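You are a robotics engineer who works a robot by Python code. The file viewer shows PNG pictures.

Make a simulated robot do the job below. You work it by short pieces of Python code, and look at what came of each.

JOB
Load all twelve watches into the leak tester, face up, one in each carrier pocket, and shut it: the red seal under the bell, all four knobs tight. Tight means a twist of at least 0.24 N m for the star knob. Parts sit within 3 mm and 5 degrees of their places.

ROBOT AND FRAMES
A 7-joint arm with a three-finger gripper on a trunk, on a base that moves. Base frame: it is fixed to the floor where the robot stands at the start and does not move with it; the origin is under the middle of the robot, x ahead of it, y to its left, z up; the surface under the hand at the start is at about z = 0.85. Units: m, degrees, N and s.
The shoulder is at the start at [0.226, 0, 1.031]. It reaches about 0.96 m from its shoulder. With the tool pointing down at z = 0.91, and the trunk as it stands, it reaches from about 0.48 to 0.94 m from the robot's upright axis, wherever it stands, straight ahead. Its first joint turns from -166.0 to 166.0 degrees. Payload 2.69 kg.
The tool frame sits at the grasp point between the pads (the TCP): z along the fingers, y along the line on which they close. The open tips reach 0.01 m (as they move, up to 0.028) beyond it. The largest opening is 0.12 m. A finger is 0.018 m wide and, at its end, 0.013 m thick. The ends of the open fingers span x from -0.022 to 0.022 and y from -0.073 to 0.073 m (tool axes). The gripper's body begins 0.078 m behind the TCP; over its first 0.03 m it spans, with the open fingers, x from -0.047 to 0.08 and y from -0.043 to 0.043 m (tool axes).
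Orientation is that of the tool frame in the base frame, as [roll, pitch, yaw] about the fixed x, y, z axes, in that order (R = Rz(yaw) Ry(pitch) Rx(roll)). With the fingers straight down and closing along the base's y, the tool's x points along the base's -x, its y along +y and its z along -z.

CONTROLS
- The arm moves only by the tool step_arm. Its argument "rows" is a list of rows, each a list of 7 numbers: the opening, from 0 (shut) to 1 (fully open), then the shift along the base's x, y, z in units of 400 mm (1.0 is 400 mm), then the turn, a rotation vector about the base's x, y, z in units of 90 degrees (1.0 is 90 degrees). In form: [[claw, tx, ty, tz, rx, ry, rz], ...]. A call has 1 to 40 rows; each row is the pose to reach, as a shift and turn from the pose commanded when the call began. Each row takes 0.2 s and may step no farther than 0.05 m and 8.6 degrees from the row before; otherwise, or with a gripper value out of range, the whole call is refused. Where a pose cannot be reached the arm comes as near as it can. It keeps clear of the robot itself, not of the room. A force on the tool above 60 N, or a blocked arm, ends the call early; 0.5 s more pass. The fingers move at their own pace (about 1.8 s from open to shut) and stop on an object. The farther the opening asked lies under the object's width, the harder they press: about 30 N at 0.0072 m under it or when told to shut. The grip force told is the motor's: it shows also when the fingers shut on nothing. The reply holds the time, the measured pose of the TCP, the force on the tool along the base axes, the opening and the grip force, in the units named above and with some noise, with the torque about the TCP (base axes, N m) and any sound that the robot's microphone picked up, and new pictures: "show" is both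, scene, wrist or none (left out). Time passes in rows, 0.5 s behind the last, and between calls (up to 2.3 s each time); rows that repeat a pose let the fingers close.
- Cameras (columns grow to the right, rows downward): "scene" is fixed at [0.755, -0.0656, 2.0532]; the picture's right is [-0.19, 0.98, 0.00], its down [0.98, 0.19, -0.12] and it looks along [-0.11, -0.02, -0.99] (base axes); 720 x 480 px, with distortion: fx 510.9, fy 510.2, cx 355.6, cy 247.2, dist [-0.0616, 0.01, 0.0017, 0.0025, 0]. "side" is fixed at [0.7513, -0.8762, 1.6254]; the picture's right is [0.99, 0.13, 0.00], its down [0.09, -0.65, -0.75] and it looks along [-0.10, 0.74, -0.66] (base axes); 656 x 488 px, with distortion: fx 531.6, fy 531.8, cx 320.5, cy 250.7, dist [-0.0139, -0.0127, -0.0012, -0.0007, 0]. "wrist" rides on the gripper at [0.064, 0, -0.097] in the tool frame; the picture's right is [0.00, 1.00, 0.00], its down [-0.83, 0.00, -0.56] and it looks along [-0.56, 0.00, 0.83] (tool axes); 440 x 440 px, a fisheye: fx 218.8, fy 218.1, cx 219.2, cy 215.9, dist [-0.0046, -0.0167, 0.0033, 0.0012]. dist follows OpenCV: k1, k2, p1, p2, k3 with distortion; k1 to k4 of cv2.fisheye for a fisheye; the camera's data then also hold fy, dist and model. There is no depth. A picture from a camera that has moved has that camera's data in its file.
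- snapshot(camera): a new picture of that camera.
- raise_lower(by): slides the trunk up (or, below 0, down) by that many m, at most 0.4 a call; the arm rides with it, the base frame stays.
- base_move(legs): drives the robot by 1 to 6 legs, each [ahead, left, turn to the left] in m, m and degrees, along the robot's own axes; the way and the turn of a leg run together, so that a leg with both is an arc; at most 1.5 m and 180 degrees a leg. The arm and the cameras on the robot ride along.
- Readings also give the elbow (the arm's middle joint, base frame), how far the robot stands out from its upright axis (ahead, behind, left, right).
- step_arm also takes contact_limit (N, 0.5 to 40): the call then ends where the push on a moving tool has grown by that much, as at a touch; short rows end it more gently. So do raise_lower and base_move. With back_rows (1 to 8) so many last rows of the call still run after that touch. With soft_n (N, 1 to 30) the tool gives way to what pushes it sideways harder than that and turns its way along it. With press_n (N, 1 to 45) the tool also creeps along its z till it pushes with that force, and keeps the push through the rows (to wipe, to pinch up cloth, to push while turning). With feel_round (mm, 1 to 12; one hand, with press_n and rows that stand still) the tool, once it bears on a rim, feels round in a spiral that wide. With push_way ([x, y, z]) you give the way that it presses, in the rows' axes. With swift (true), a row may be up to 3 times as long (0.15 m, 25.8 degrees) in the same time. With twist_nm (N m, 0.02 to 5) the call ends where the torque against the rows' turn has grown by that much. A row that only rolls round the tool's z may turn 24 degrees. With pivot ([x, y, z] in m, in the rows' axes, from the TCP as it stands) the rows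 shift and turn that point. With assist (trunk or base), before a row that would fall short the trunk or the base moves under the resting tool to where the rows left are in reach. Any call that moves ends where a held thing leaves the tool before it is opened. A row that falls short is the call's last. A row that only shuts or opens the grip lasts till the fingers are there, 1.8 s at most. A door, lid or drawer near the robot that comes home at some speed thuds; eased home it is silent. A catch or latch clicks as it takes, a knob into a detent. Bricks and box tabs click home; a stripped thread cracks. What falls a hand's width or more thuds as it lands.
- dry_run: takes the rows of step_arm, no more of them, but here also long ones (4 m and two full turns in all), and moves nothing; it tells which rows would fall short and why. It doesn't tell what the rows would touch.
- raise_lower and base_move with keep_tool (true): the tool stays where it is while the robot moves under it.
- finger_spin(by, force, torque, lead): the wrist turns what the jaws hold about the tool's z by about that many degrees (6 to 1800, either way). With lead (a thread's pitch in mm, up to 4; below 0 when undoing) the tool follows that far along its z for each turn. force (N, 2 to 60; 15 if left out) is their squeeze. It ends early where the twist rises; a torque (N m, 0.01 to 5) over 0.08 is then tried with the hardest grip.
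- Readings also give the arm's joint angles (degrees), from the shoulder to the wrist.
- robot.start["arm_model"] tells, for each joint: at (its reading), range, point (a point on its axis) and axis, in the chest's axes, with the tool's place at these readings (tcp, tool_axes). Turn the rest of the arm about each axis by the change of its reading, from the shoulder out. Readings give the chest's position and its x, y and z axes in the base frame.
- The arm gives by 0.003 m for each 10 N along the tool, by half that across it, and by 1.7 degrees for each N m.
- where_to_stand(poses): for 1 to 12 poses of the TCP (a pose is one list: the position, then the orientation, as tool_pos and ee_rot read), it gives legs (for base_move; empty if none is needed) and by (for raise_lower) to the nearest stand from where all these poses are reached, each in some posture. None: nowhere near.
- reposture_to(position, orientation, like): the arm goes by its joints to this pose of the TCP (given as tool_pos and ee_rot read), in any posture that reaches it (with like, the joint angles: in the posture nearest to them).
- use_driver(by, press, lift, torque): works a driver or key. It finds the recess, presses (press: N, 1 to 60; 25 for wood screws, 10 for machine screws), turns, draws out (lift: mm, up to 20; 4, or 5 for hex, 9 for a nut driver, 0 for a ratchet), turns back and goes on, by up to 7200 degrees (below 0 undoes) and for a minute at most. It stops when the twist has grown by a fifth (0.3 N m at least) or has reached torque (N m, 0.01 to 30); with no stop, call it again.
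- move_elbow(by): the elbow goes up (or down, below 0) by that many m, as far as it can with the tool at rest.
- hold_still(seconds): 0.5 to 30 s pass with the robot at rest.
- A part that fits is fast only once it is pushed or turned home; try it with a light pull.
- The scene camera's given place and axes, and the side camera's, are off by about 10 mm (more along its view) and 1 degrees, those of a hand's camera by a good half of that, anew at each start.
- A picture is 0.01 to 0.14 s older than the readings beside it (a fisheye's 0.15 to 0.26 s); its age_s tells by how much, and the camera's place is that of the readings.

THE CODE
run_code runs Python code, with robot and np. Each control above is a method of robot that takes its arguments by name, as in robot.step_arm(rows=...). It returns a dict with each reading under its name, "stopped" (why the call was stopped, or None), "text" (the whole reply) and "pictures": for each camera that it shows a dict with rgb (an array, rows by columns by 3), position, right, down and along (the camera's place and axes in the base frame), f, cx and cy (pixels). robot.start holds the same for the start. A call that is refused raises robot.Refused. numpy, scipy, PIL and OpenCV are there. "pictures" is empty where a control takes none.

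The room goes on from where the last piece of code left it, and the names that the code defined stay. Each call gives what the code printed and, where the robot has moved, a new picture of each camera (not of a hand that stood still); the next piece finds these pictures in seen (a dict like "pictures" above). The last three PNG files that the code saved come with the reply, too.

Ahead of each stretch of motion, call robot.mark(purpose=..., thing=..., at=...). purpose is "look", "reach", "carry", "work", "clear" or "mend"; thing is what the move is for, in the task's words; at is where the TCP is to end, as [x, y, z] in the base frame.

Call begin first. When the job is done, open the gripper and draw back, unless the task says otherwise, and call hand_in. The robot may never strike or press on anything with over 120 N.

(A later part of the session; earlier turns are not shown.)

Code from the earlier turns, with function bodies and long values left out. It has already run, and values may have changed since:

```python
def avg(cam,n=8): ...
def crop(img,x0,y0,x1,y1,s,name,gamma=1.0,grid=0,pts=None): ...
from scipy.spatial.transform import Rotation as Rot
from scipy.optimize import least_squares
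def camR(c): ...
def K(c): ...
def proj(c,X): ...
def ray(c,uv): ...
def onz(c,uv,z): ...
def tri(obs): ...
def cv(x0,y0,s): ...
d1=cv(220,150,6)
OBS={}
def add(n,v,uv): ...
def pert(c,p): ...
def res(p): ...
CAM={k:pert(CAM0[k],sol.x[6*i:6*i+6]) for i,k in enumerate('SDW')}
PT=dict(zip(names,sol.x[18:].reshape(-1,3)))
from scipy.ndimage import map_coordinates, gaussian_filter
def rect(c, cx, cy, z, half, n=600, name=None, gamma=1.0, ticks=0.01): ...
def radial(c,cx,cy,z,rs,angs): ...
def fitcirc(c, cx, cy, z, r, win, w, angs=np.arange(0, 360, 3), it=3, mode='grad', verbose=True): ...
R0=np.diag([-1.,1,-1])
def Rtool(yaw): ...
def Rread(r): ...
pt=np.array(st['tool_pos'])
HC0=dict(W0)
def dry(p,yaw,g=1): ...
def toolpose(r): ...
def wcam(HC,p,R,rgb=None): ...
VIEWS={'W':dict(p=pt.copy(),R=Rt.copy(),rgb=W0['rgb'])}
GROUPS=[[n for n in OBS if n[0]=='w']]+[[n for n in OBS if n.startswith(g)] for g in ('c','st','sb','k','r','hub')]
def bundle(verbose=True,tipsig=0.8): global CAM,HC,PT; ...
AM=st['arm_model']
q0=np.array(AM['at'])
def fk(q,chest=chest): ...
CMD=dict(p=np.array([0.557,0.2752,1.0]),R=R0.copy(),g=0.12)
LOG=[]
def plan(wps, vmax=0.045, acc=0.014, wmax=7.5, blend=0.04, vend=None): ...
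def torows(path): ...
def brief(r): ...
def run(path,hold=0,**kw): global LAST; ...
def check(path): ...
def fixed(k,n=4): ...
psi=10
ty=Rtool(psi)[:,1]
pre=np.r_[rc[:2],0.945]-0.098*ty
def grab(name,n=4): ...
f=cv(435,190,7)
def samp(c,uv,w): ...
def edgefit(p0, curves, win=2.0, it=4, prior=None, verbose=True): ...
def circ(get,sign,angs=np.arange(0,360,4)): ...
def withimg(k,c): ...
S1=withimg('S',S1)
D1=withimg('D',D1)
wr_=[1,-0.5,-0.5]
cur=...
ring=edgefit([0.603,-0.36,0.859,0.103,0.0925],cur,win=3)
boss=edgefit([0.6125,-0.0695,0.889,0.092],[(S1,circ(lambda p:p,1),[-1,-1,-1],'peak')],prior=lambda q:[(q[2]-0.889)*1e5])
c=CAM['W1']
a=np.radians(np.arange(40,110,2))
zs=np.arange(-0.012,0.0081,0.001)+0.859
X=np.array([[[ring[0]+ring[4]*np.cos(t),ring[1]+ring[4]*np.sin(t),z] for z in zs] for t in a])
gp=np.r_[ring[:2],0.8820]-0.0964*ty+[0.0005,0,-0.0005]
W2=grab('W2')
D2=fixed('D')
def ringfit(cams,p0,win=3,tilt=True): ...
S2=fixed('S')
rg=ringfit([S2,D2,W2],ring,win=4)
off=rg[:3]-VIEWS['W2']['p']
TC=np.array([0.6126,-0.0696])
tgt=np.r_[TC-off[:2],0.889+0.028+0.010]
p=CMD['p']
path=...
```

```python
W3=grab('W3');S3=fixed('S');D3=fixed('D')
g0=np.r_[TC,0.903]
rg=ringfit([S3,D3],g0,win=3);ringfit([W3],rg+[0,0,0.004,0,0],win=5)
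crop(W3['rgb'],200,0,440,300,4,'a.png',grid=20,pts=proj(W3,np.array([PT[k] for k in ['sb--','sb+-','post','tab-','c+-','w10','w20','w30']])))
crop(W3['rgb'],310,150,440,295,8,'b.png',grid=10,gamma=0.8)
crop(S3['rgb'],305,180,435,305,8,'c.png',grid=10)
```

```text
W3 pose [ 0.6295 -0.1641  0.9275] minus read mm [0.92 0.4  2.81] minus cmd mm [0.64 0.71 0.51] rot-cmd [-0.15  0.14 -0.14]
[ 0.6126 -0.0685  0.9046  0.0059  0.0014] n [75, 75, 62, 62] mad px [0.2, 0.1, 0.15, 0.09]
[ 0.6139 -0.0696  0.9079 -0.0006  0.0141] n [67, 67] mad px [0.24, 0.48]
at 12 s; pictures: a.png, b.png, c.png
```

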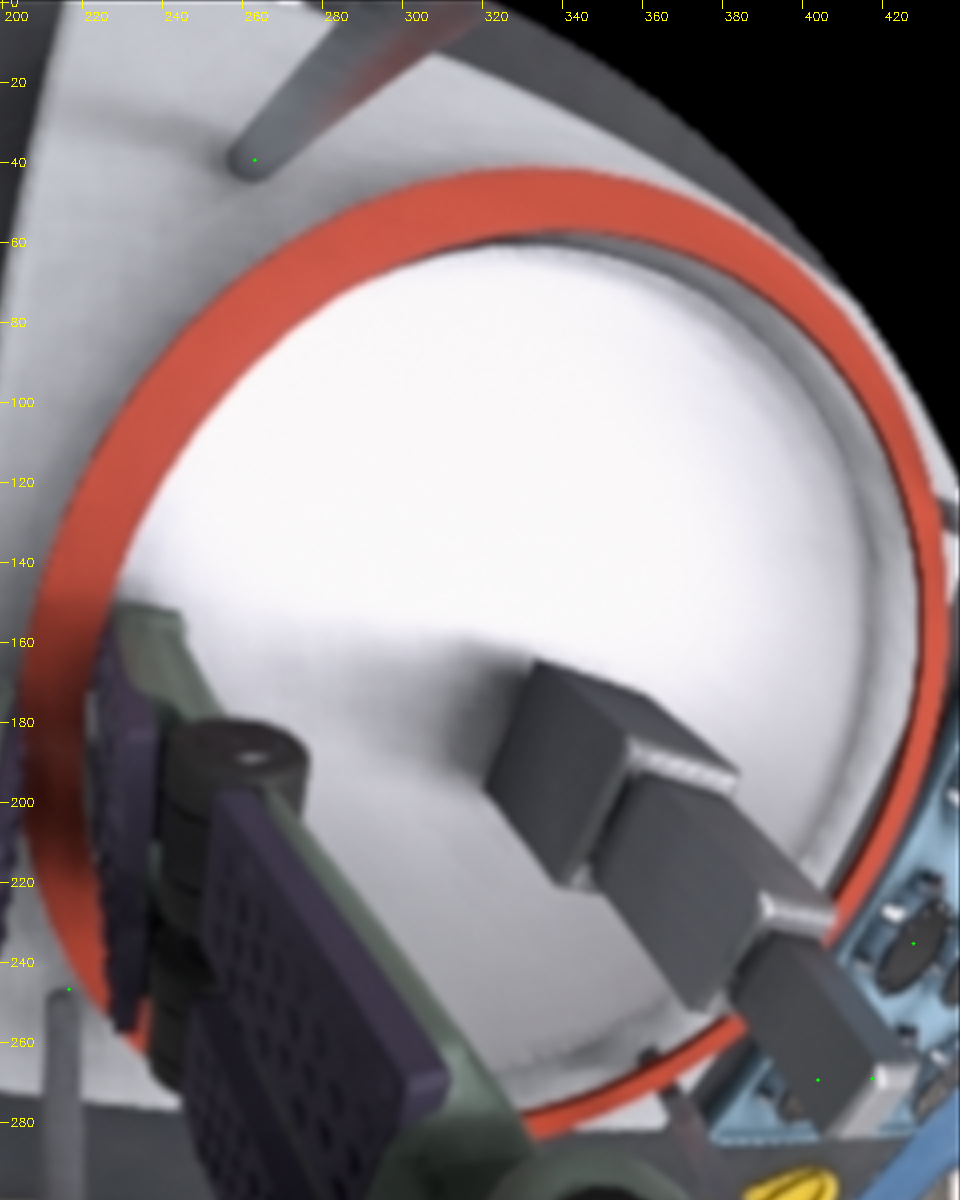

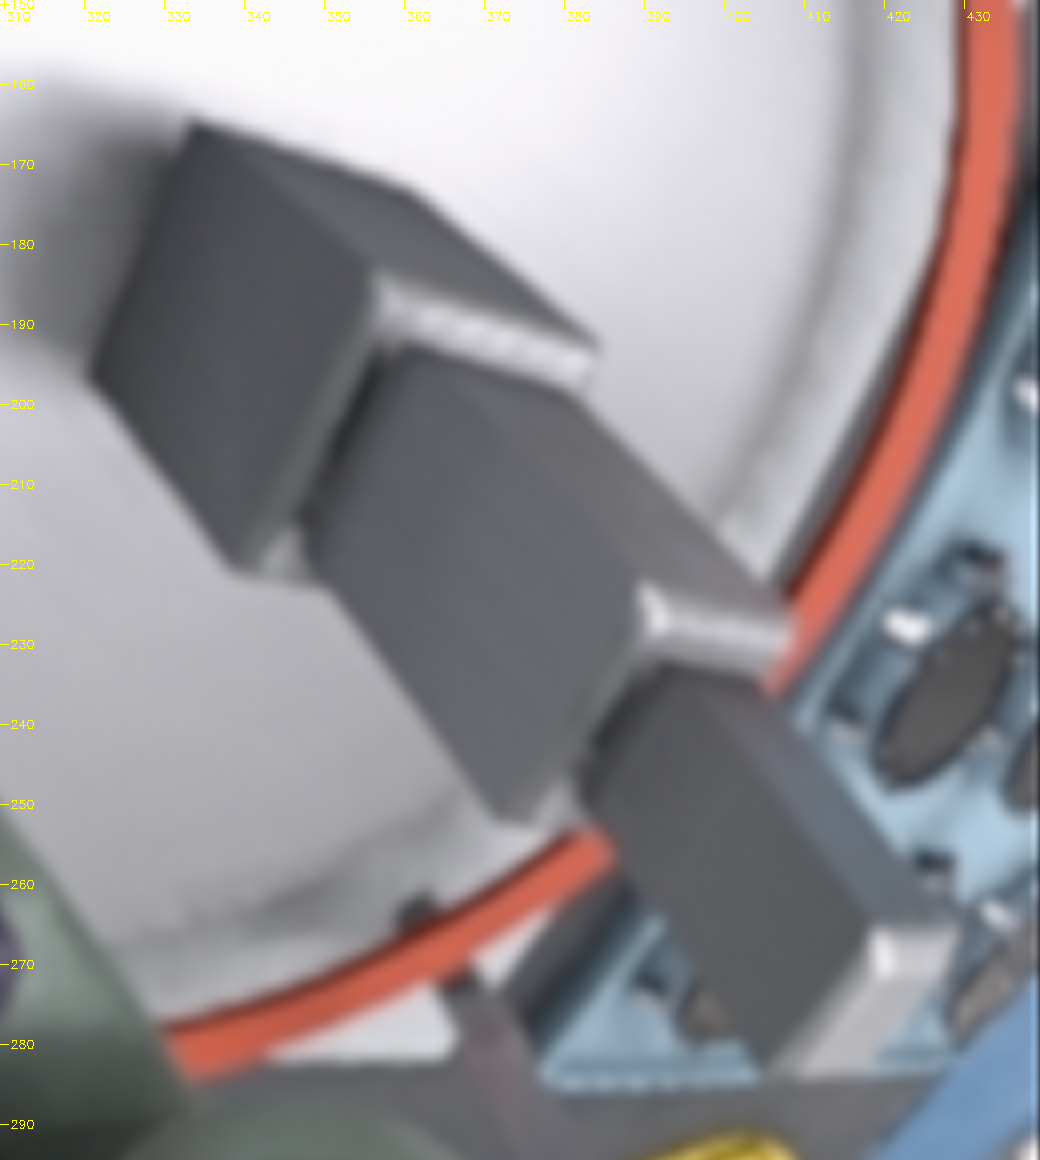

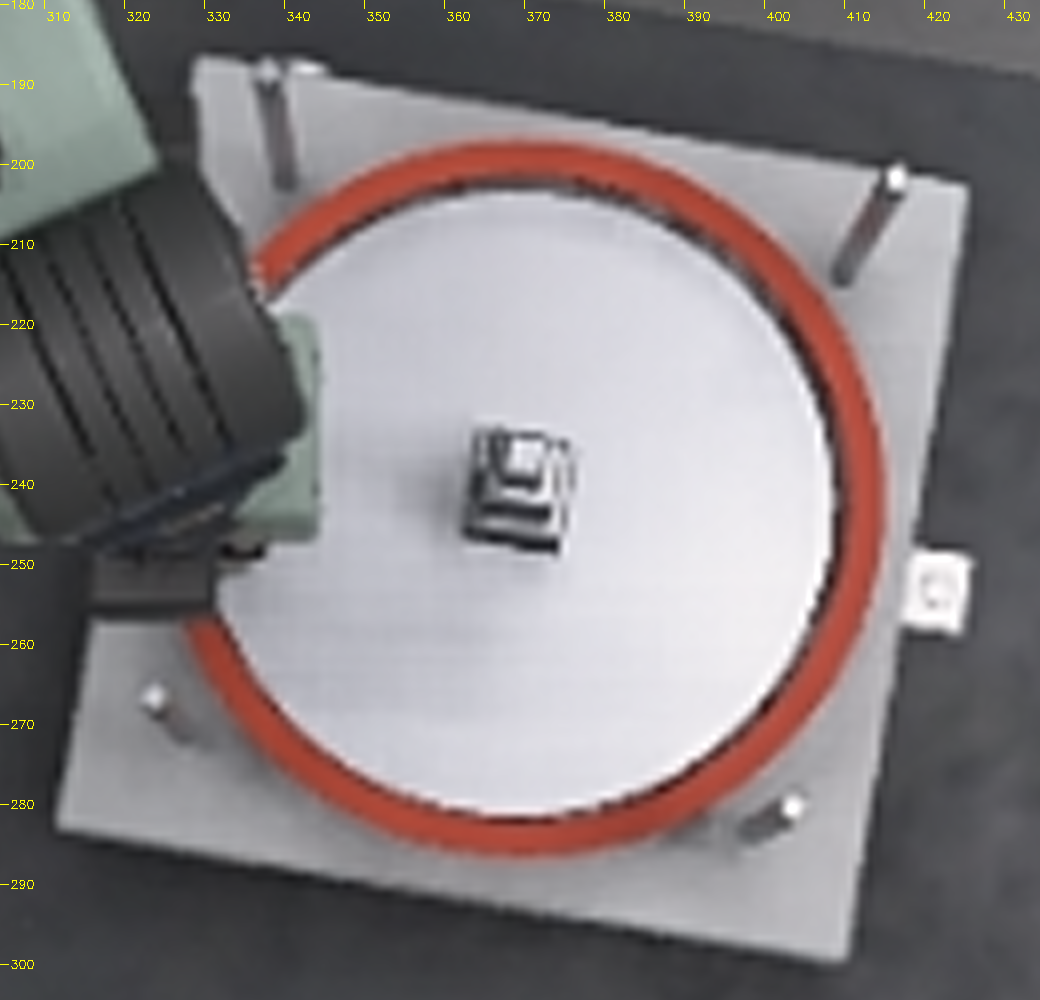

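```python
p=CMD['p']+[0.0001,-0.0011,0];R=CMD['R'];g=CMD['g']
path=[(np.r_[p[:2],z],R,g) for z in (0.924,0.921,0.9195,0.918,0.917,0.916,0.915,0.914)]
robot.mark(purpose='carry',thing='red seal',at=[p[0],p[1],0.916])
r=run(path,contact_limit=2.5)
W4=grab('W4');S4=fixed('S');D4=fixed('D')
rg=ringfit([S4,D4],np.r_[TC,0.894],win=3)
crop(W4['rgb'],170,0,440,300,4,'a.png',grid=20)
crop(S4['rgb'],305,180,435,305,8,'c.png',grid=10)
```

```text
t=12.8 pos [0.6277, -0.1661, 0.9236] rot [-180.0, -0.1, -170.1] F [-0.5, -0.8, 1.1] T [0.01, -0.01, 0.01] gap 0.0115 gf 10.2 elbow [0.3128, -0.34, 1.1231] q [81.2, 103.8, -79.4, 113.4, 106.9, -94.1, 24.1] chest [0.1272, 0.0, 1.0314] STOP stopped in row 3: the force on the tool changed by as much as was asked; the commanded pose now lies on the row's line, as far along as the tool got
   | joints allow a turn about the tool's z of: [80.0, -200.0]
   | stopped in row 3: the force on the tool changed by as much as was asked; the commanded pose now lies on the row's line, as far along as the tool got
   err mm [0. 0. 0.] rows 8
W4 pose [ 0.6295 -0.1662  0.923 ] minus read mm [ 1.77 -0.11 -0.57] minus cmd mm [ 1.77 -0.11 -0.57] rot-cmd [-0.01  0.06 -0.17]
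[ 0.6128 -0.0697  0.9011  0.0073  0.0033] n [75, 75, 65, 61] mad px [0.2, 0.1, 0.2, 0.1]
at 13 s; pictures: scene, wrist, side, a.png, c.png
```

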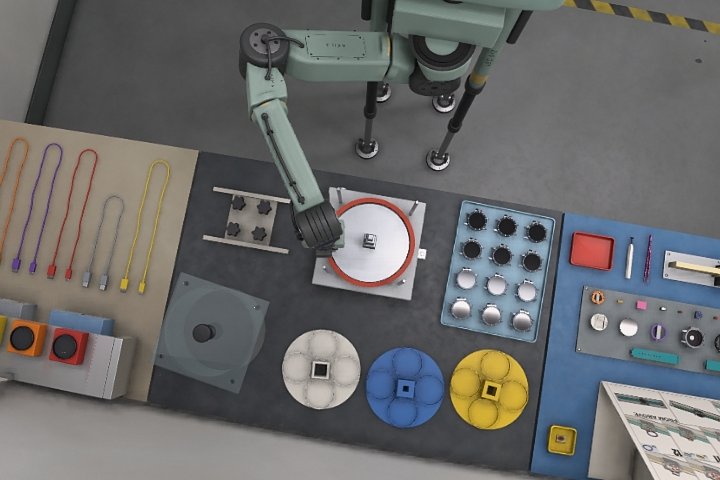

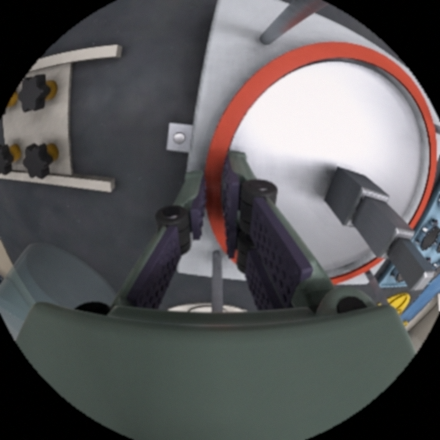

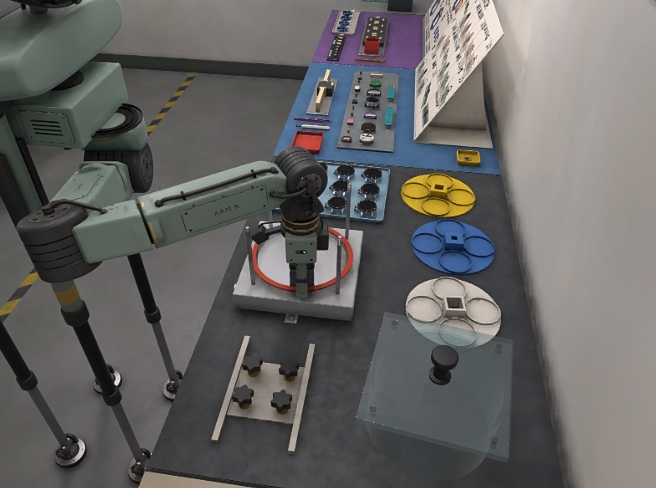

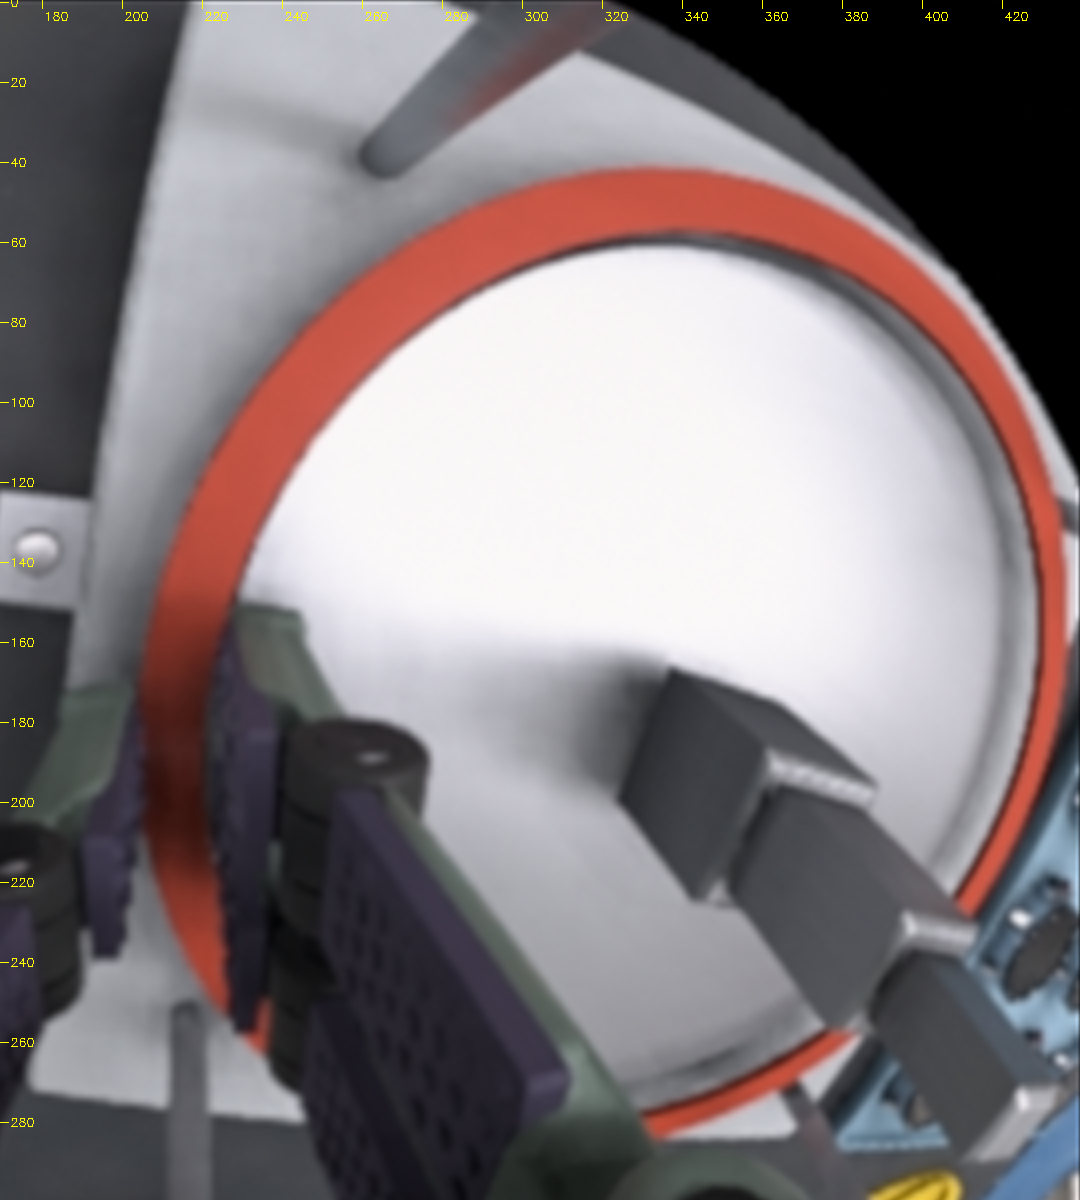

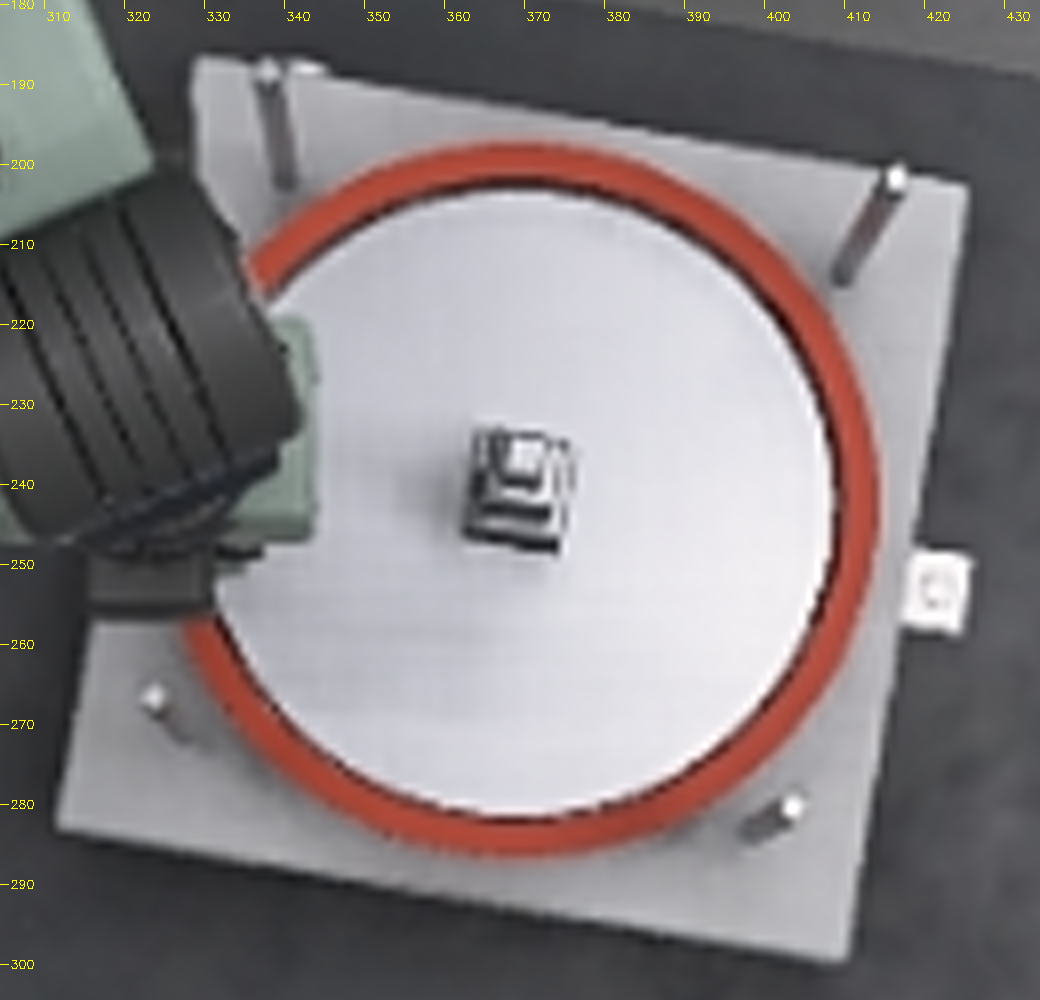

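```python
f=cv(215,400,10);V=VIEWS['W2']
for y,u in [(-0.0187,(435,533)),(-0.0187,(567,531))]:
    o=V['R'].T@(CAM['D']['position']-V['p']);v=V['R'].T@ray(CAM['D'],f(*u));print('side tip',o+v*(y-o[1])/v[1])
f3=cv(310,150,8);fd=cv(280,210,16);f3a=cv(200,0,4);f4=cv(170,0,4)
add('pb--','W3',f3(190,119));add('pb--','D',fd(229,833));add('pb--','W4',f4(667,666))
add('pb+-','W3',f3(86,374));add('pb+-','D',fd(446,852));add('pb+-','W4',f4(617,799))
add('p1--','W3',f3(376,272));add('p1--','D',fd(223,640))
add('p1+-','W3',f3(233,572));add('p1+-','D',fd(446,660))
add('p2--','W3',f3(640,582));add('p2--','D',fd(257,404))
add('p2+-','W3',f3(488,818));add('p2+-','D',fd(413,417))
add('p3--','W3',f3(872,932));add('p3--','D',fd(292,213))
add('sb--','W3',f3a(251,160));add('sb--','W4',f4(383,157));add('sb+-','W3',f3a(63,999));add('sb+-','W4',f4(187,1012));add('c+-','W4',f4(28,1088))
add('tab-','W4',f4(37,553));add('w10','W3',f3(947,697));add('c++','W3',f3(460,1052))
f2=cv(130,60,4)
add('k--','W2',f2(871,345));add('tab-','W2',f2(1214,655));add('c+-','W2',f2(1090,995));add('r++','W2',f2(1049,795))
bundle(verbose=['p','s','c','tab','w10'])
print(PT['pb+-']-PT['pb--'],PT['p1+-']-PT['p1--'],PT['p2+-']-PT['p2--'])
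crop(D4['rgb'],270,260,340,310,14,'a.png',grid=10,gamma=0.8)
crop(W4['rgb'],170,130,280,280,8,'b.png',grid=10,gamma=0.8)
```

```text
side tip [ 0.0095 -0.0187  0.0282]
side tip [-0.0104 -0.0187  0.0283]
[[ 0.     -0.0039  0.0034 -0.0056 -0.0071 -0.0155]
 [ 0.0051  0.0167 -0.0133  0.005  -0.012   0.0083]
 [-0.0048  0.0026 -0.0066 -0.0051  0.0022 -0.0004]
 [-0.     -0.0001  0.0002 -0.0003 -0.0003  0.0004]
 [ 0.0003 -0.0001  0.0019  0.0024 -0.0004 -0.001 ]
 [ 0.     -0.     -0.0003 -0.0011  0.0005 -0.0004]
 [-0.0004 -0.0002 -0.0003 -0.0004  0.0003  0.0009]
 [-0.0004  0.0008  0.      0.0001  0.0002  0.0006]]
tipres [ 0.3 -0.6  0.5  0.  -0.2 -0.1 -0.2  0.9 -0.1  0.  -0.4  0.7] fix [array([-0.8, -0.4]), array([-0.5,  0.2]), array([-0.6, -0.6]), array([-0.2, -0.1])]
c-- [ 0.5002 -0.185   0.8877] [0.7 0.8 0.9] S(0.1,-0.1) D(0.1,0.2)
c+- [ 0.728  -0.1846  0.8877] [0.7 0.8 0.8] S(-0.1,0.0) D(-0.7,0.4) W1(0.1,0.2) W4(1.0,0.3) W2(-0.8,-0.1)
c++ [0.7268 0.0447 0.8876] [0.7 0.9 0.9] S(0.0,0.0) D(-0.2,-0.7) W3(-1.7,0.0)
st-- [ 0.5311 -0.1517  1.0261] [0.9 1.  1. ] S(-0.1,0.3) D(-0.2,-0.2)
st+- [ 0.6947 -0.1524  1.0261] [0.8 1.  1. ] S(-0.1,-0.2) D(0.1,-0.2)
st++ [0.6947 0.0118 1.0263] [0.7 1.2 1. ] S(0.1,-0.0) D(0.0,0.3)
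sb-- [ 0.5315 -0.1529  0.8881] [0.6 0.5 0.8] S(-0.2,-0.4) D(0.2,-0.1) W3(0.1,0.1) W4(-0.0,-0.1)
sb+- [ 0.6955 -0.153   0.8883] [0.6 0.6 0.8] S(-0.0,0.2) D(-0.1,0.1) W1(-0.5,0.1) W3(0.0,-0.1) W4(0.2,-0.1)
sb++ [0.6956 0.0115 0.8881] [0.8 0.9 0.8] S(-0.1,-0.2) D(0.2,-0.2)
post [ 0.6128 -0.071   0.9876] [0.7 1.  1.2] S(-0.0,0.1) D(-0.1,-0.0)
tab- [ 0.6134 -0.1979  0.8527] [0.6 0.6 1. ] S(0.2,-0.0) D(0.2,0.6) W1(0.1,0.9) W4(-0.1,-0.4) W2(0.2,0.1)
w10 [0.5866 0.1686 0.867 ] [0.7 0.8 0.8] S(-0.0,0.5) D(0.1,-0.1) W(-0.2,0.1) W3(22.2,-38.3)
st-+ [0.5312 0.0112 1.0263] [0.8 1.1 1. ] S(0.1,0.1) D(-0.1,0.1)
sb-+ [0.5317 0.0108 0.8882] [0.8 0.8 0.8] S(-0.0,-0.2) D(0.2,-0.0)
c-+ [0.4993 0.043  0.8876] [0.7 0.9 0.9] S(-0.1,-0.1) D(0.1,-0.2)
pb-- [ 0.5999 -0.0851  0.8939] [0.6 1.3 1.7] W3(-0.3,-0.4) D(0.1,-0.1) W4(0.2,0.2)
pb+- [ 0.627  -0.0845  0.8935] [0.6 1.  1.3] W3(0.2,0.2) D(-0.0,0.0) W4(-0.2,-0.2)
p1-- [ 0.5997 -0.0847  0.926 ] [0.6 1.6 1.8] W3(-0.1,-0.1) D(0.1,-0.3)
p1+- [ 0.6272 -0.0845  0.9257] [0.6 1.1 1.2] W3(-0.1,-0.0) D(0.0,-0.1)
p2-- [ 0.6036 -0.0806  0.9598] [0.6 1.5 1.3] W3(0.0,0.0) D(0.0,0.1)
p2+- [ 0.6228 -0.0817  0.9602] [0.6 1.2 1.1] W3(0.2,0.1) D(-0.0,0.4)
p3-- [ 0.6076 -0.077   0.9872] [0.6 1.4 0.9] W3(-0.1,-0.0) D(-0.1,-0.2)
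[ 0.0271  0.0006 -0.0003] [ 0.0276  0.0002 -0.0002] [ 0.0192 -0.0011  0.0004]
at 13 s; pictures: a.png, b.png
```

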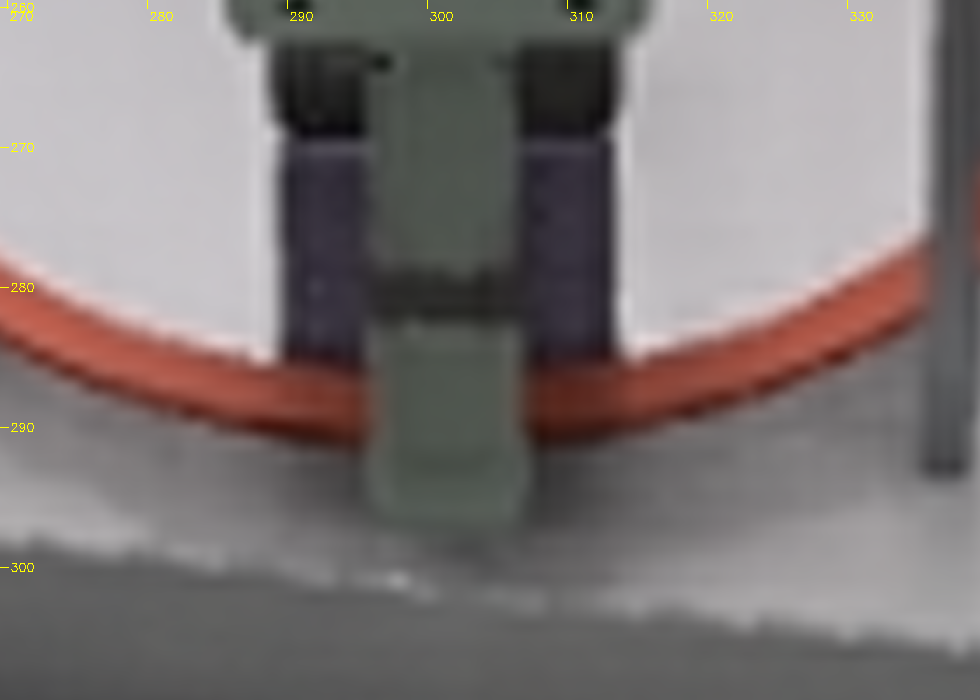

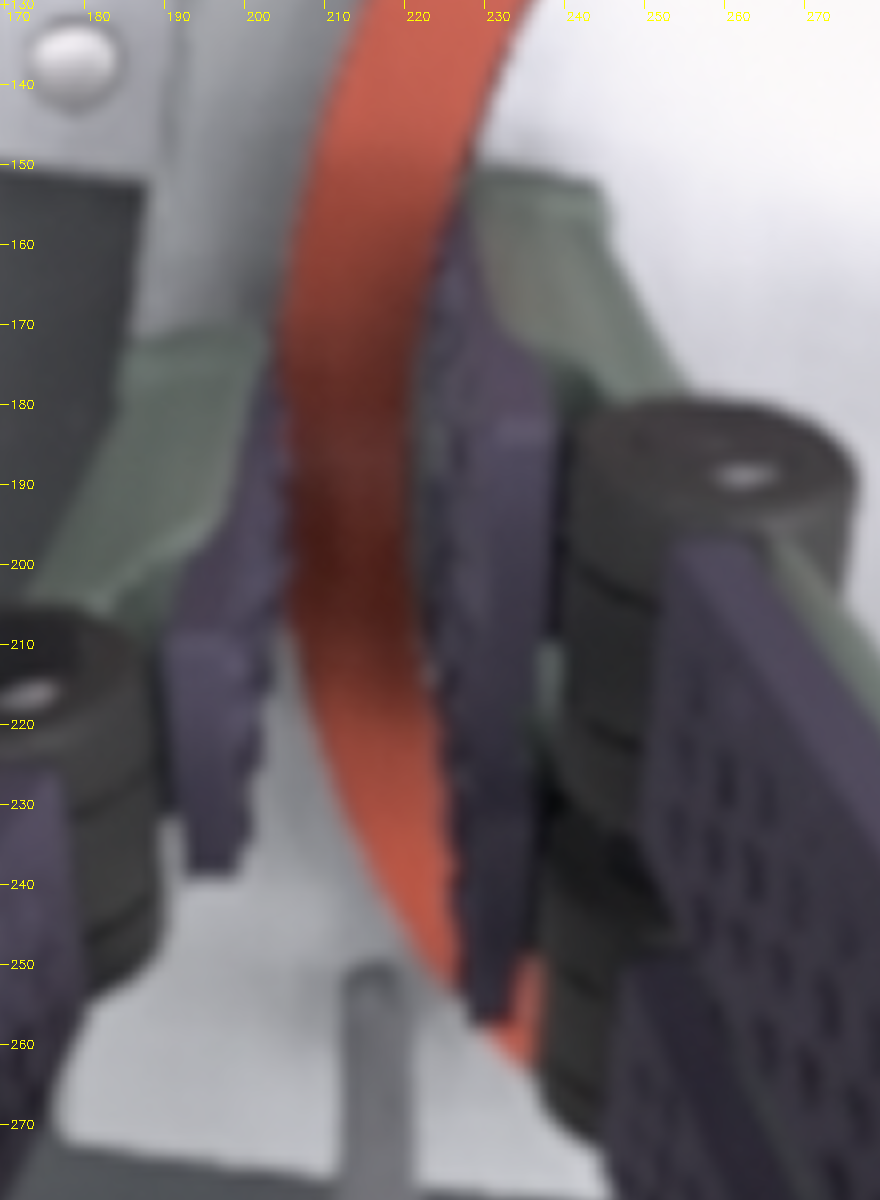

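```python
OBS['w10']=[o for o in OBS['w10'] if o[0]!='W3']
OBS['w20'].append(('W3',f3(947,697)))
bundle(verbose=['w20','pb'])
S1=withimg('S',S1);S4=withimg('S',S4);D4=withimg('D',D4)
cur=[]
for c in (CAM['S'],CAM['D'],CAM['W1']):
    cur+=[(c,circ(lambda p:(p[0],p[1],p[2],p[3]),-1),wr_,'grad'),(c,circ(lambda p:(p[0],p[1],p[2],p[4]),1),wr_,'grad')]
ring=edgefit(ring,cur,win=3)
boss=edgefit([0.6125,-0.0705,0.8935,0.092],[(S1,circ(lambda p:p,1),[-1,-1,-1],'peak')],prior=lambda q:[(q[2]-0.8935)*1e5])
bb=edgefit(boss,[(S4,circ(lambda p:p,-1,np.arange(60,250,4)),[0,1,1],'grad')],prior=lambda q:[(q[2]-0.8935)*1e5,(q[3]-0.091)*1e3])
rg=ringfit([S4,D4],np.r_[TC,0.901],win=3);ringfit([CAM['W4']],rg,win=4)
print('studs centre',np.mean([PT[k] for k in ('sb--','sb+-','sb++','sb-+')],0),np.mean([PT[k] for k in ('st--','st+-','st++','st-+')],0),np.mean([PT[k] for k in ('c--','c+-','c++','c-+')],0))
```

```text
[[ 0.0008 -0.0042  0.0033 -0.0054 -0.0064 -0.0155]
 [ 0.0056  0.017  -0.0131  0.0047 -0.0114  0.0084]
 [-0.0047  0.0026 -0.0066 -0.0053  0.0019  0.0005]
 [-0.0001 -0.0001  0.0002 -0.0003 -0.0002  0.0004]
 [ 0.0003 -0.0001  0.002   0.0022 -0.0004 -0.0007]
 [-0.     -0.     -0.0003 -0.0012  0.0005 -0.0003]
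 [-0.0003 -0.0002 -0.0003 -0.0002  0.0002  0.0003]
 [-0.0003  0.0008  0.      0.0001  0.0002  0.0005]]
tipres [ 0.3 -0.4  0.6  0.1 -0.2 -0.1 -0.3  0.8 -0.1 -0.1 -0.4  0.6] fix [array([-0.8, -0.4]), array([-0.5,  0.2]), array([-0.6, -0.7]), array([-0.3, -0.1])]
w20 [0.6571 0.1664 0.8669] [0.7 0.8 0.8] S(0.1,-0.1) D(0.1,0.0) W(-0.2,0.2) W3(0.6,-0.0)
pb-- [ 0.6    -0.0853  0.8942] [0.6 1.4 1.8] W3(-0.3,-0.5) D(0.2,-0.1) W4(0.2,0.2)
pb+- [ 0.6271 -0.0847  0.8938] [0.6 1.  1.3] W3(0.2,0.2) D(-0.0,0.0) W4(-0.2,-0.1)
[ 0.6037 -0.3606  0.8603  0.1029  0.0921] n [90, 90, 90, 90, 76, 75] mad px [0.05, 0.1, 0.1, 0.1, 0.2, 0.3]
[ 0.6136 -0.0708  0.8935  0.0918] n [87] mad px [0.13]
[ 0.6135 -0.0708  0.8935  0.0905] n [46] mad px [0.07]
[ 0.6133 -0.0707  0.903   0.0053  0.0031] n [75, 75, 65, 61] mad px [0.1, 0.1, 0.11, 0.1]
[ 0.6135 -0.0711  0.9034  0.003   0.0102] n [65, 64] mad px [0.4, 0.14]
studs centre [ 0.6136 -0.071   0.8883] [ 0.613  -0.0704  1.0263] [ 0.6136 -0.0706  0.8879]
at 13 s; pictures: none, as the robot has not moved
```

```python
def campose():
    w=robot.snapshot(camera='wrist')['pictures']['wrist'];Rc=camR(w)@camR(HC0).T
    return w['position']-Rc@HC0['position'],Rc
def run(path,hold=0,**kw):
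    global LAST
    path=list(path)+[path[-1]]*hold;start=(CMD['p'].copy(),CMD['R'].copy(),CMD['g'])
    r=robot.step_arm(rows=torows(path),**kw);LAST=r;LOG.append({k:v for k,v in r.items() if k!='pictures'})
    pc,Rc=campose()
    if r['stopped']:
        best=None;pp=[start]+path
        for a,b in zip(pp[:-1],pp[1:]):
            rv=Rot.from_matrix(b[1]@a[1].T).as_rotvec()
            for t in np.linspace(0,1,21):
                p=a[0]+t*(b[0]-a[0]);R=Rot.from_rotvec(t*rv).as_matrix()@a[1]
                d=np.linalg.norm(p-pc)**2+(0.05*Rot.from_matrix(R@Rc.T).magnitude())**2
                if best is None or d<best[0]-1e-12: best=(d,p,R,b[2])
        CMD['p'],CMD['R'],CMD['g']=best[1:]
    else: CMD['p'],CMD['R'],CMD['g']=path[-1][0].copy(),path[-1][1].copy(),path[-1][2]
    brief(r);print('   pose',pc,'minus cmd mm',np.round((pc-CMD['p'])*1000,1),'deg',np.round(Rot.from_matrix(Rc@CMD['R'].T).as_rotvec(degrees=True),2),'rows',len(path))
    return r
CMD['p']=np.r_[p[:2],0.9225];CMD['R']=Rtool(psi)
p=CMD['p'].copy();R=CMD['R'];piv=p+R[:,2]*0.023
def tilted(th,dz,g):
    Q=Rot.from_rotvec(R[:,0]*np.radians(th)).as_matrix();return (piv+Q@(p-piv)+[0,0,dz],Q@R,g)
robot.mark(purpose='carry',thing='red seal',at=list(p))
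run([tilted(1.0,0.0005,0.008),tilted(2.0,0.0008,0.008),tilted(2.6,0.001,0.008)])
robot.mark(purpose='clear',thing='red seal',at=list(p+[0,0,0.03]))
a=tilted(2.6,0.001,0.03)
run([a,a,(a[0]+[0,0,0.008],tilted(1.8,0,0)[1],0.036),(p+[0,0,0.022],tilted(0.7,0,0)[1],0.042),(p+[0,0,0.03],R,0.048)])
S5=fixed('S');D5=fixed('D');W5=grab('W5')
rg=ringfit([S5,D5],np.r_[0.6135,-0.0708,0.893],win=3)
crop(W5['rgb'],170,0,440,300,4,'a.png',grid=20)
crop(D5['rgb'],230,210,370,320,8,'b.png',grid=10)
```

```text
t=13.4 pos [0.6283, -0.1651, 0.923] rot [-177.7, 0.0, -170.2] F [-0.9, 0.9, 0.9] T [0.02, 0.0, 0.01] gap 0.0115 gf 10.7 elbow [0.3148, -0.3345, 1.1296] q [80.9, 104.7, -79.6, 114.6, 105.6, -94.1, 25.5] chest [0.1272, 0.0, 1.0314]  
   | joints allow a turn about the tool's z of: [80.0, -200.0]
   pose [ 0.6286 -0.1647  0.9249] minus cmd mm [-0.2  0.2  1.4] deg [ 0.14 -0.04 -0.18] rows 3
t=15.2 pos [0.6282, -0.1674, 0.9532] rot [-179.9, 0.1, -170.1] F [0.3, -0.4, -0.3] T [0.0, 0.01, 0.03] gap 0.0475 gf 0.1 elbow [0.3102, -0.3366, 1.1346] q [81.1, 105.3, -76.1, 111.7, 109.3, -96.8, 23.7] chest [0.1271, 0.0, 1.0314]  
   | joints allow a turn about the tool's z of: [60.0, -200.0]
   pose [ 0.629  -0.165   0.9548] minus cmd mm [0.1 0.9 2.3] deg [-0.12 -0.11 -0.14] rows 5
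W5 pose [ 0.629  -0.165   0.9548] minus read mm [0.85 2.35 1.6 ] minus cmd mm [0.07 0.86 2.3 ] rot-cmd [-0.12 -0.11 -0.14]
[ 0.6135 -0.0703  0.8908  0.0032  0.0035] n [75, 76, 74, 74] mad px [0.2, 0.2, 0.1, 0.1]
at 15 s; pictures: scene, wrist, side, a.png, b.png
```

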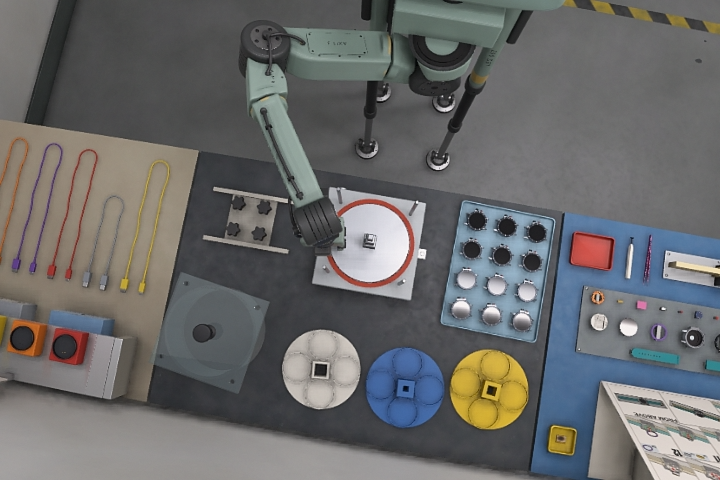

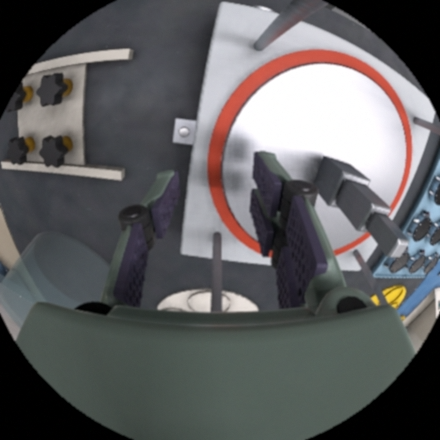

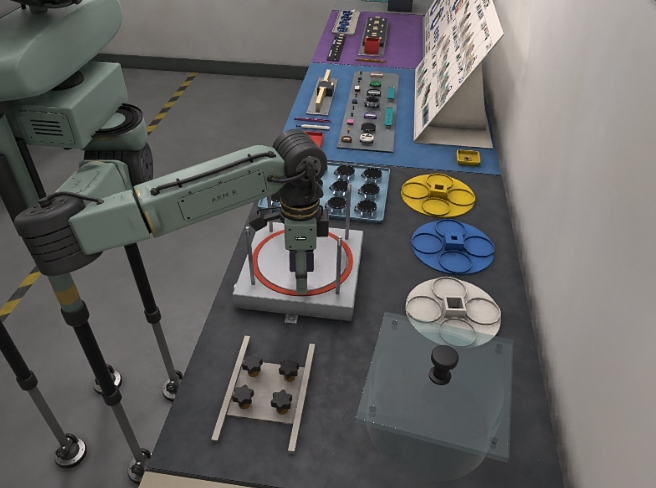

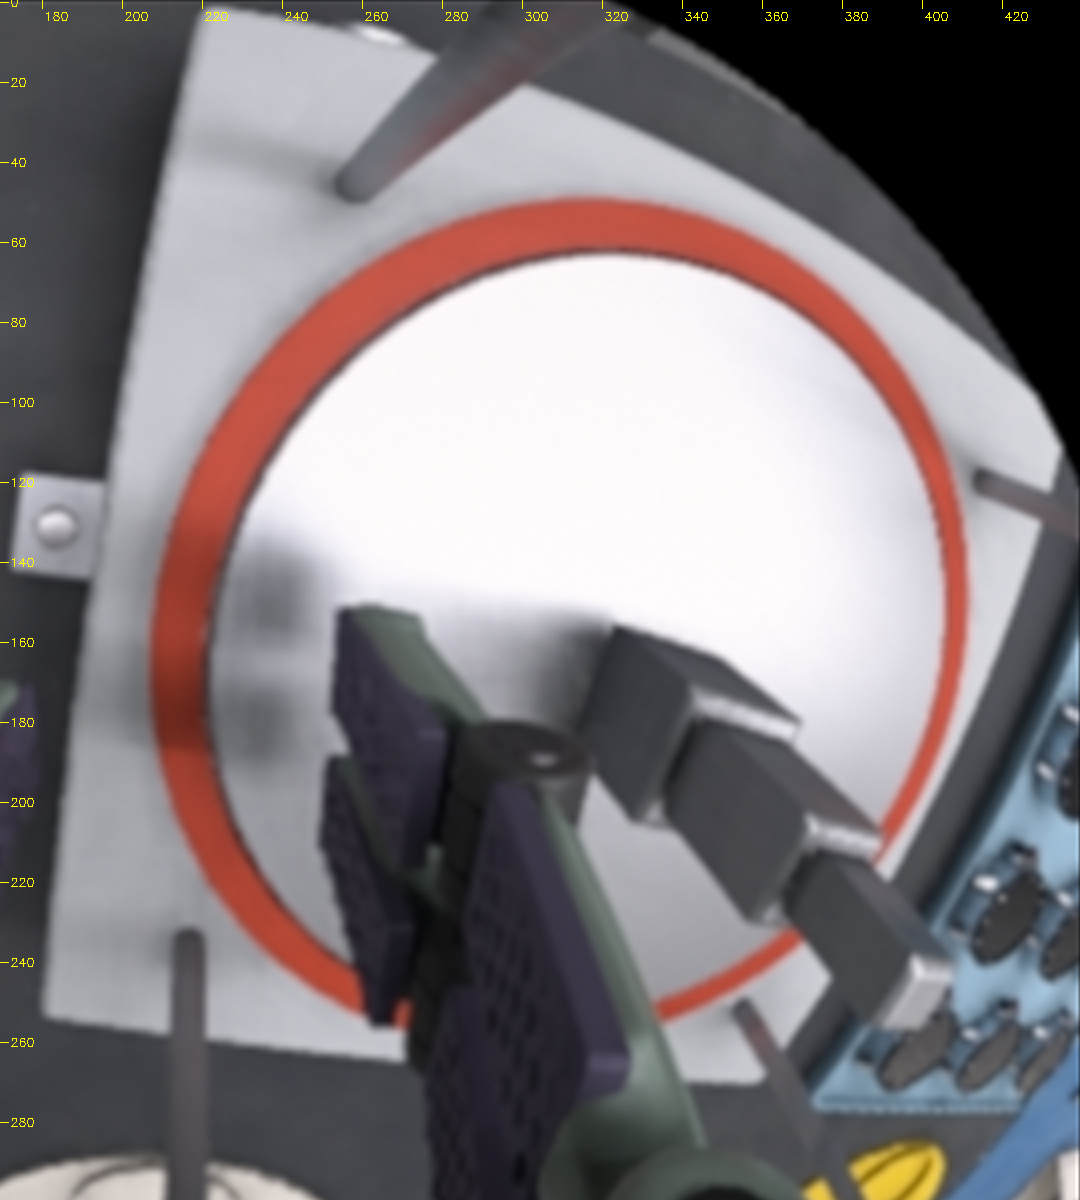

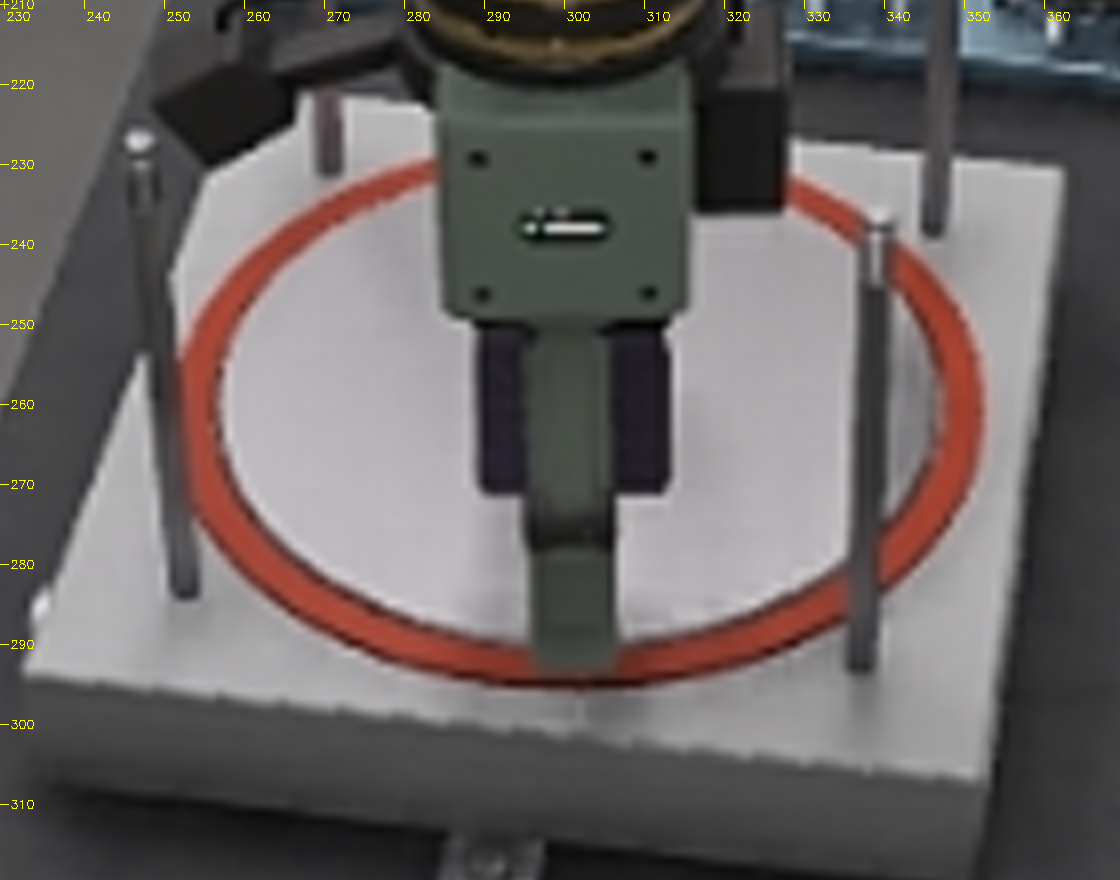

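```python
CMD['p']=CMD['p']+[0,0,0.0012]
QL=np.array(AM['range'])
def jac(q):
    p,R,_=fk(q);J=np.zeros((6,7))
    for i in range(7):
        d=q.copy();d[i]+=0.01;p2,R2,_=fk(d);J[:3,i]=(p2-p)/np.radians(0.01);J[3:,i]=Rot.from_matrix(R2@R.T).as_rotvec()/np.radians(0.01)
    return p,R,J
def ikstep(q,pt_,Rt_,n=6):
    q=q.copy()
    for k in range(n):
        p,R,J=jac(q);e=np.r_[pt_-p,Rot.from_matrix(Rt_@R.T).as_rotvec()];free=np.ones(7,bool)
        for m in range(3):
            Jf=J*free;dq=np.degrees(Jf.T@np.linalg.solve(Jf@Jf.T+1e-5*np.eye(6),e));bad=((q+dq<QL[:,0])|(q+dq>QL[:,1]))&free
            if not bad.any(): break
            free&=~bad
        q=np.clip(q+dq,QL[:,0],QL[:,1])
    return q
def sim(q,path):
    out=[]
    for p,R,g in path: q=ikstep(q,p,R);out.append(q)
    return np.array(out)
sv=dict(CMD);CMD.update(p=pt.copy(),R=R0.copy())
pa=plan([((0.565,0.16,1.09),0,0.1,0.08),((0.61,-0.33,1.09),8,0.05,0.1),(pre+[0,0,0.05],psi,0.04),(pre,psi,0.04)]);CMD.update(sv)
Q=sim(q0,pa);print(Q[-1],LOG[0]['joint angles'],fk(Q[-1])[2][3],LOG[0]['elbow'])
for L in LOG: 
    q=np.array(L['joint angles']);print(q,fk(q)[0]-L['tool_pos'],fk(q)[2][3],L['elbow'])
def sq(get,sign,n=9,sides=range(4),frac=0.7):
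    def fn(p):
        x,y,z,h,yaw=get(p);X=[];E=[];T=[]
        for k in sides:
            a=yaw+k*np.pi/2;e=np.array([np.cos(a),np.sin(a),0]);t=np.array([-e[1],e[0],0])
            for s in np.linspace(-frac,frac,n): X.append(np.array([x,y,z])+h*e+s*h*t);E.append(e);T.append(t)
        X=np.array(X);return X,X+sign*1e-4*np.array(E),X+1e-4*np.array(T)
    return fn
HUB={}
for h,w,hh,y0,zt in [('hubW',[1,1,1],0.014,6,0),('hubY',[1,1,0],0.0102,-5,0),('hubB',[0,0.5,1],0.0065,2,0)]:
    print(h,PT[h])
    HUB[h]=edgefit([*PT[h],hh,np.radians(y0)],[(CAM[k],sq(lambda p:p,1),w,'grad') for k in 'SD'],win=1.5)
    print('  yaw',np.degrees(HUB[h][4]))
q=np.array(LAST['joint angles']);hw=HUB['hubW']
path=plan([(np.r_[CMD['p'][:2],1.085],None,0.06,0.03),((0.80,-0.14,1.085),7,0.065,0.06),((hw[0],hw[1],0.98),6,0.065,0.03),((hw[0],hw[1],0.888),6,0.065)])
Q=sim(q,path)
for qq,pp in zip(Q,path): a=fk(qq);print(pp[0],np.round(qq),a[2][3],np.round((a[0]-pp[0])*1000))
check(path)
```

```text
[  85.8837   96.8258  -75.8747   72.9603   92.5365 -105.4579  -21.7258] [86.8, 101.1, -81.4, 73.0, 98.2, -101.4, -22.0] [ 0.2854 -0.3527  1.083 ] [0.2778, -0.3506, 1.1017]
[  86.8  101.1  -81.4   73.    98.2 -101.4  -22. ] [ 0.0006 -0.0003  0.0028] [ 0.2801 -0.3494  1.1061] [0.2778, -0.3506, 1.1017]
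[ 87.6  96.1 -84.8  76.6  94.7 -96.6 -20.4] [-0.0002  0.0001  0.0008] [ 0.2757 -0.3555  1.073 ] [0.2771, -0.3547, 1.0722]
[ 81.1 104.2 -79.1 113.2 107.4 -94.3  24.2] [-0.0001 -0.0003  0.0027] [ 0.3136 -0.3375  1.1264] [0.3149, -0.3398, 1.123]
[ 81.2 103.8 -79.4 113.4 106.9 -94.1  24.1] [ 0.0008  0.0004 -0.    ] [ 0.3132 -0.3383  1.1238] [0.3128, -0.34, 1.1231]
[ 80.9 104.7 -79.6 114.6 105.6 -94.1  25.5] [-0.0005  0.0004  0.0008] [ 0.3147 -0.3364  1.1291] [0.3148, -0.3345, 1.1296]
[ 81.1 105.3 -76.1 111.7 109.3 -96.8  23.7] [-0.0002  0.0012  0.0003] [ 0.3129 -0.3352  1.1348] [0.3102, -0.3366, 1.1346]
hubW [ 0.9187 -0.131   0.8748]
[ 0.9189 -0.1311  0.8745  0.0142  0.1103] n [36, 36] mad px [0.1, 0.05]
  yaw 6.320287762974465
hubY [0.8978 0.259  0.8749]
[ 0.8977  0.259   0.8748  0.0102 -0.104 ] n [36, 36] mad px [0.1, 0.1]
  yaw -5.959659921834016
hubB [0.9262 0.0665 0.8749]
[0.9263 0.0666 0.8745 0.0064 0.1052] n [36, 36] mad px [0.1, 0.1]
  yaw 6.029047339250405
[ 0.629  -0.1659  0.962 ] [ 81. 106. -75. 111. 110. -97.  23.] [ 0.314  -0.3337  1.1384] [0. 0. 0.]
[ 0.629  -0.1659  0.9843] [ 81. 107. -73. 109. 112. -99.  23.] [ 0.3146 -0.3301  1.1488] [ 0. -0.  0.]
[ 0.629  -0.1659  1.0204] [  80.  110.  -70.  106.  115. -102.   22.] [ 0.3161 -0.3233  1.1654] [0. 0. 0.]
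[ 0.63   -0.1658  1.0649] [  79.  113.  -67.  101.  118. -106.   21.] [ 0.32   -0.3129  1.1859] [ 0. -0.  0.]
[ 0.6645 -0.1605  1.085 ] [  73.  115.  -70.   92.  118. -107.   19.] [ 0.3521 -0.2951  1.1976] [-0. -0. -0.]
[ 0.7087 -0.1538  1.085 ] [  65.  116.  -74.   84.  115. -107.   18.] [ 0.3903 -0.2749  1.1988] [ 0. -0.  0.]
[ 0.7528 -0.1472  1.0846] [  57.  116.  -78.   74.  113. -108.   15.] [ 0.4282 -0.2493  1.1973] [0. 0. 0.]
[ 0.7959 -0.1415  1.0753] [  49.  115.  -82.   63.  110. -108.   12.] [ 0.4644 -0.2206  1.1897] [-0.  0.  0.]
[ 0.8346 -0.1375  1.0537] [  42.  113.  -86.   53.  107. -107.    8.] [ 0.4957 -0.1925  1.1755] [-0. -0. -0.]
[ 0.8684 -0.1349  1.0246] [  35.  110.  -89.   43.  104. -105.    4.] [ 0.5227 -0.1632  1.1572] [-0.  0. -0.]
[ 0.9015 -0.1324  0.9948] [  25.  107.  -93.   27.  100. -104.   -4.] [ 0.5528 -0.1128  1.1363] [-0.  0. -0.]
[ 0.9187 -0.1311  0.9547] [  18.  103.  -95.   15.   98. -102.   -9.] [ 0.5698 -0.0763  1.1121] [-0.  0. -0.]
[ 0.9189 -0.1311  0.9186] [ 25. 101. -94.  27.  99. -98.  -3.] [ 0.5618 -0.1151  1.0986] [-0.  0. -0.]
[ 0.9189 -0.1311  0.8963] [ 26. 100. -94.  31.  99. -96.  -1.] [ 0.5598 -0.1257  1.0888] [-0.  0. -0.]
[ 0.9189 -0.1311  0.888 ] [ 27.  99. -94.  32.  98. -95.  -1.] [ 0.5592 -0.1288  1.085 ] [ 0. -0. -0.]
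15 every row is in reach
at 15 s; pictures: scene, wrist, side
```

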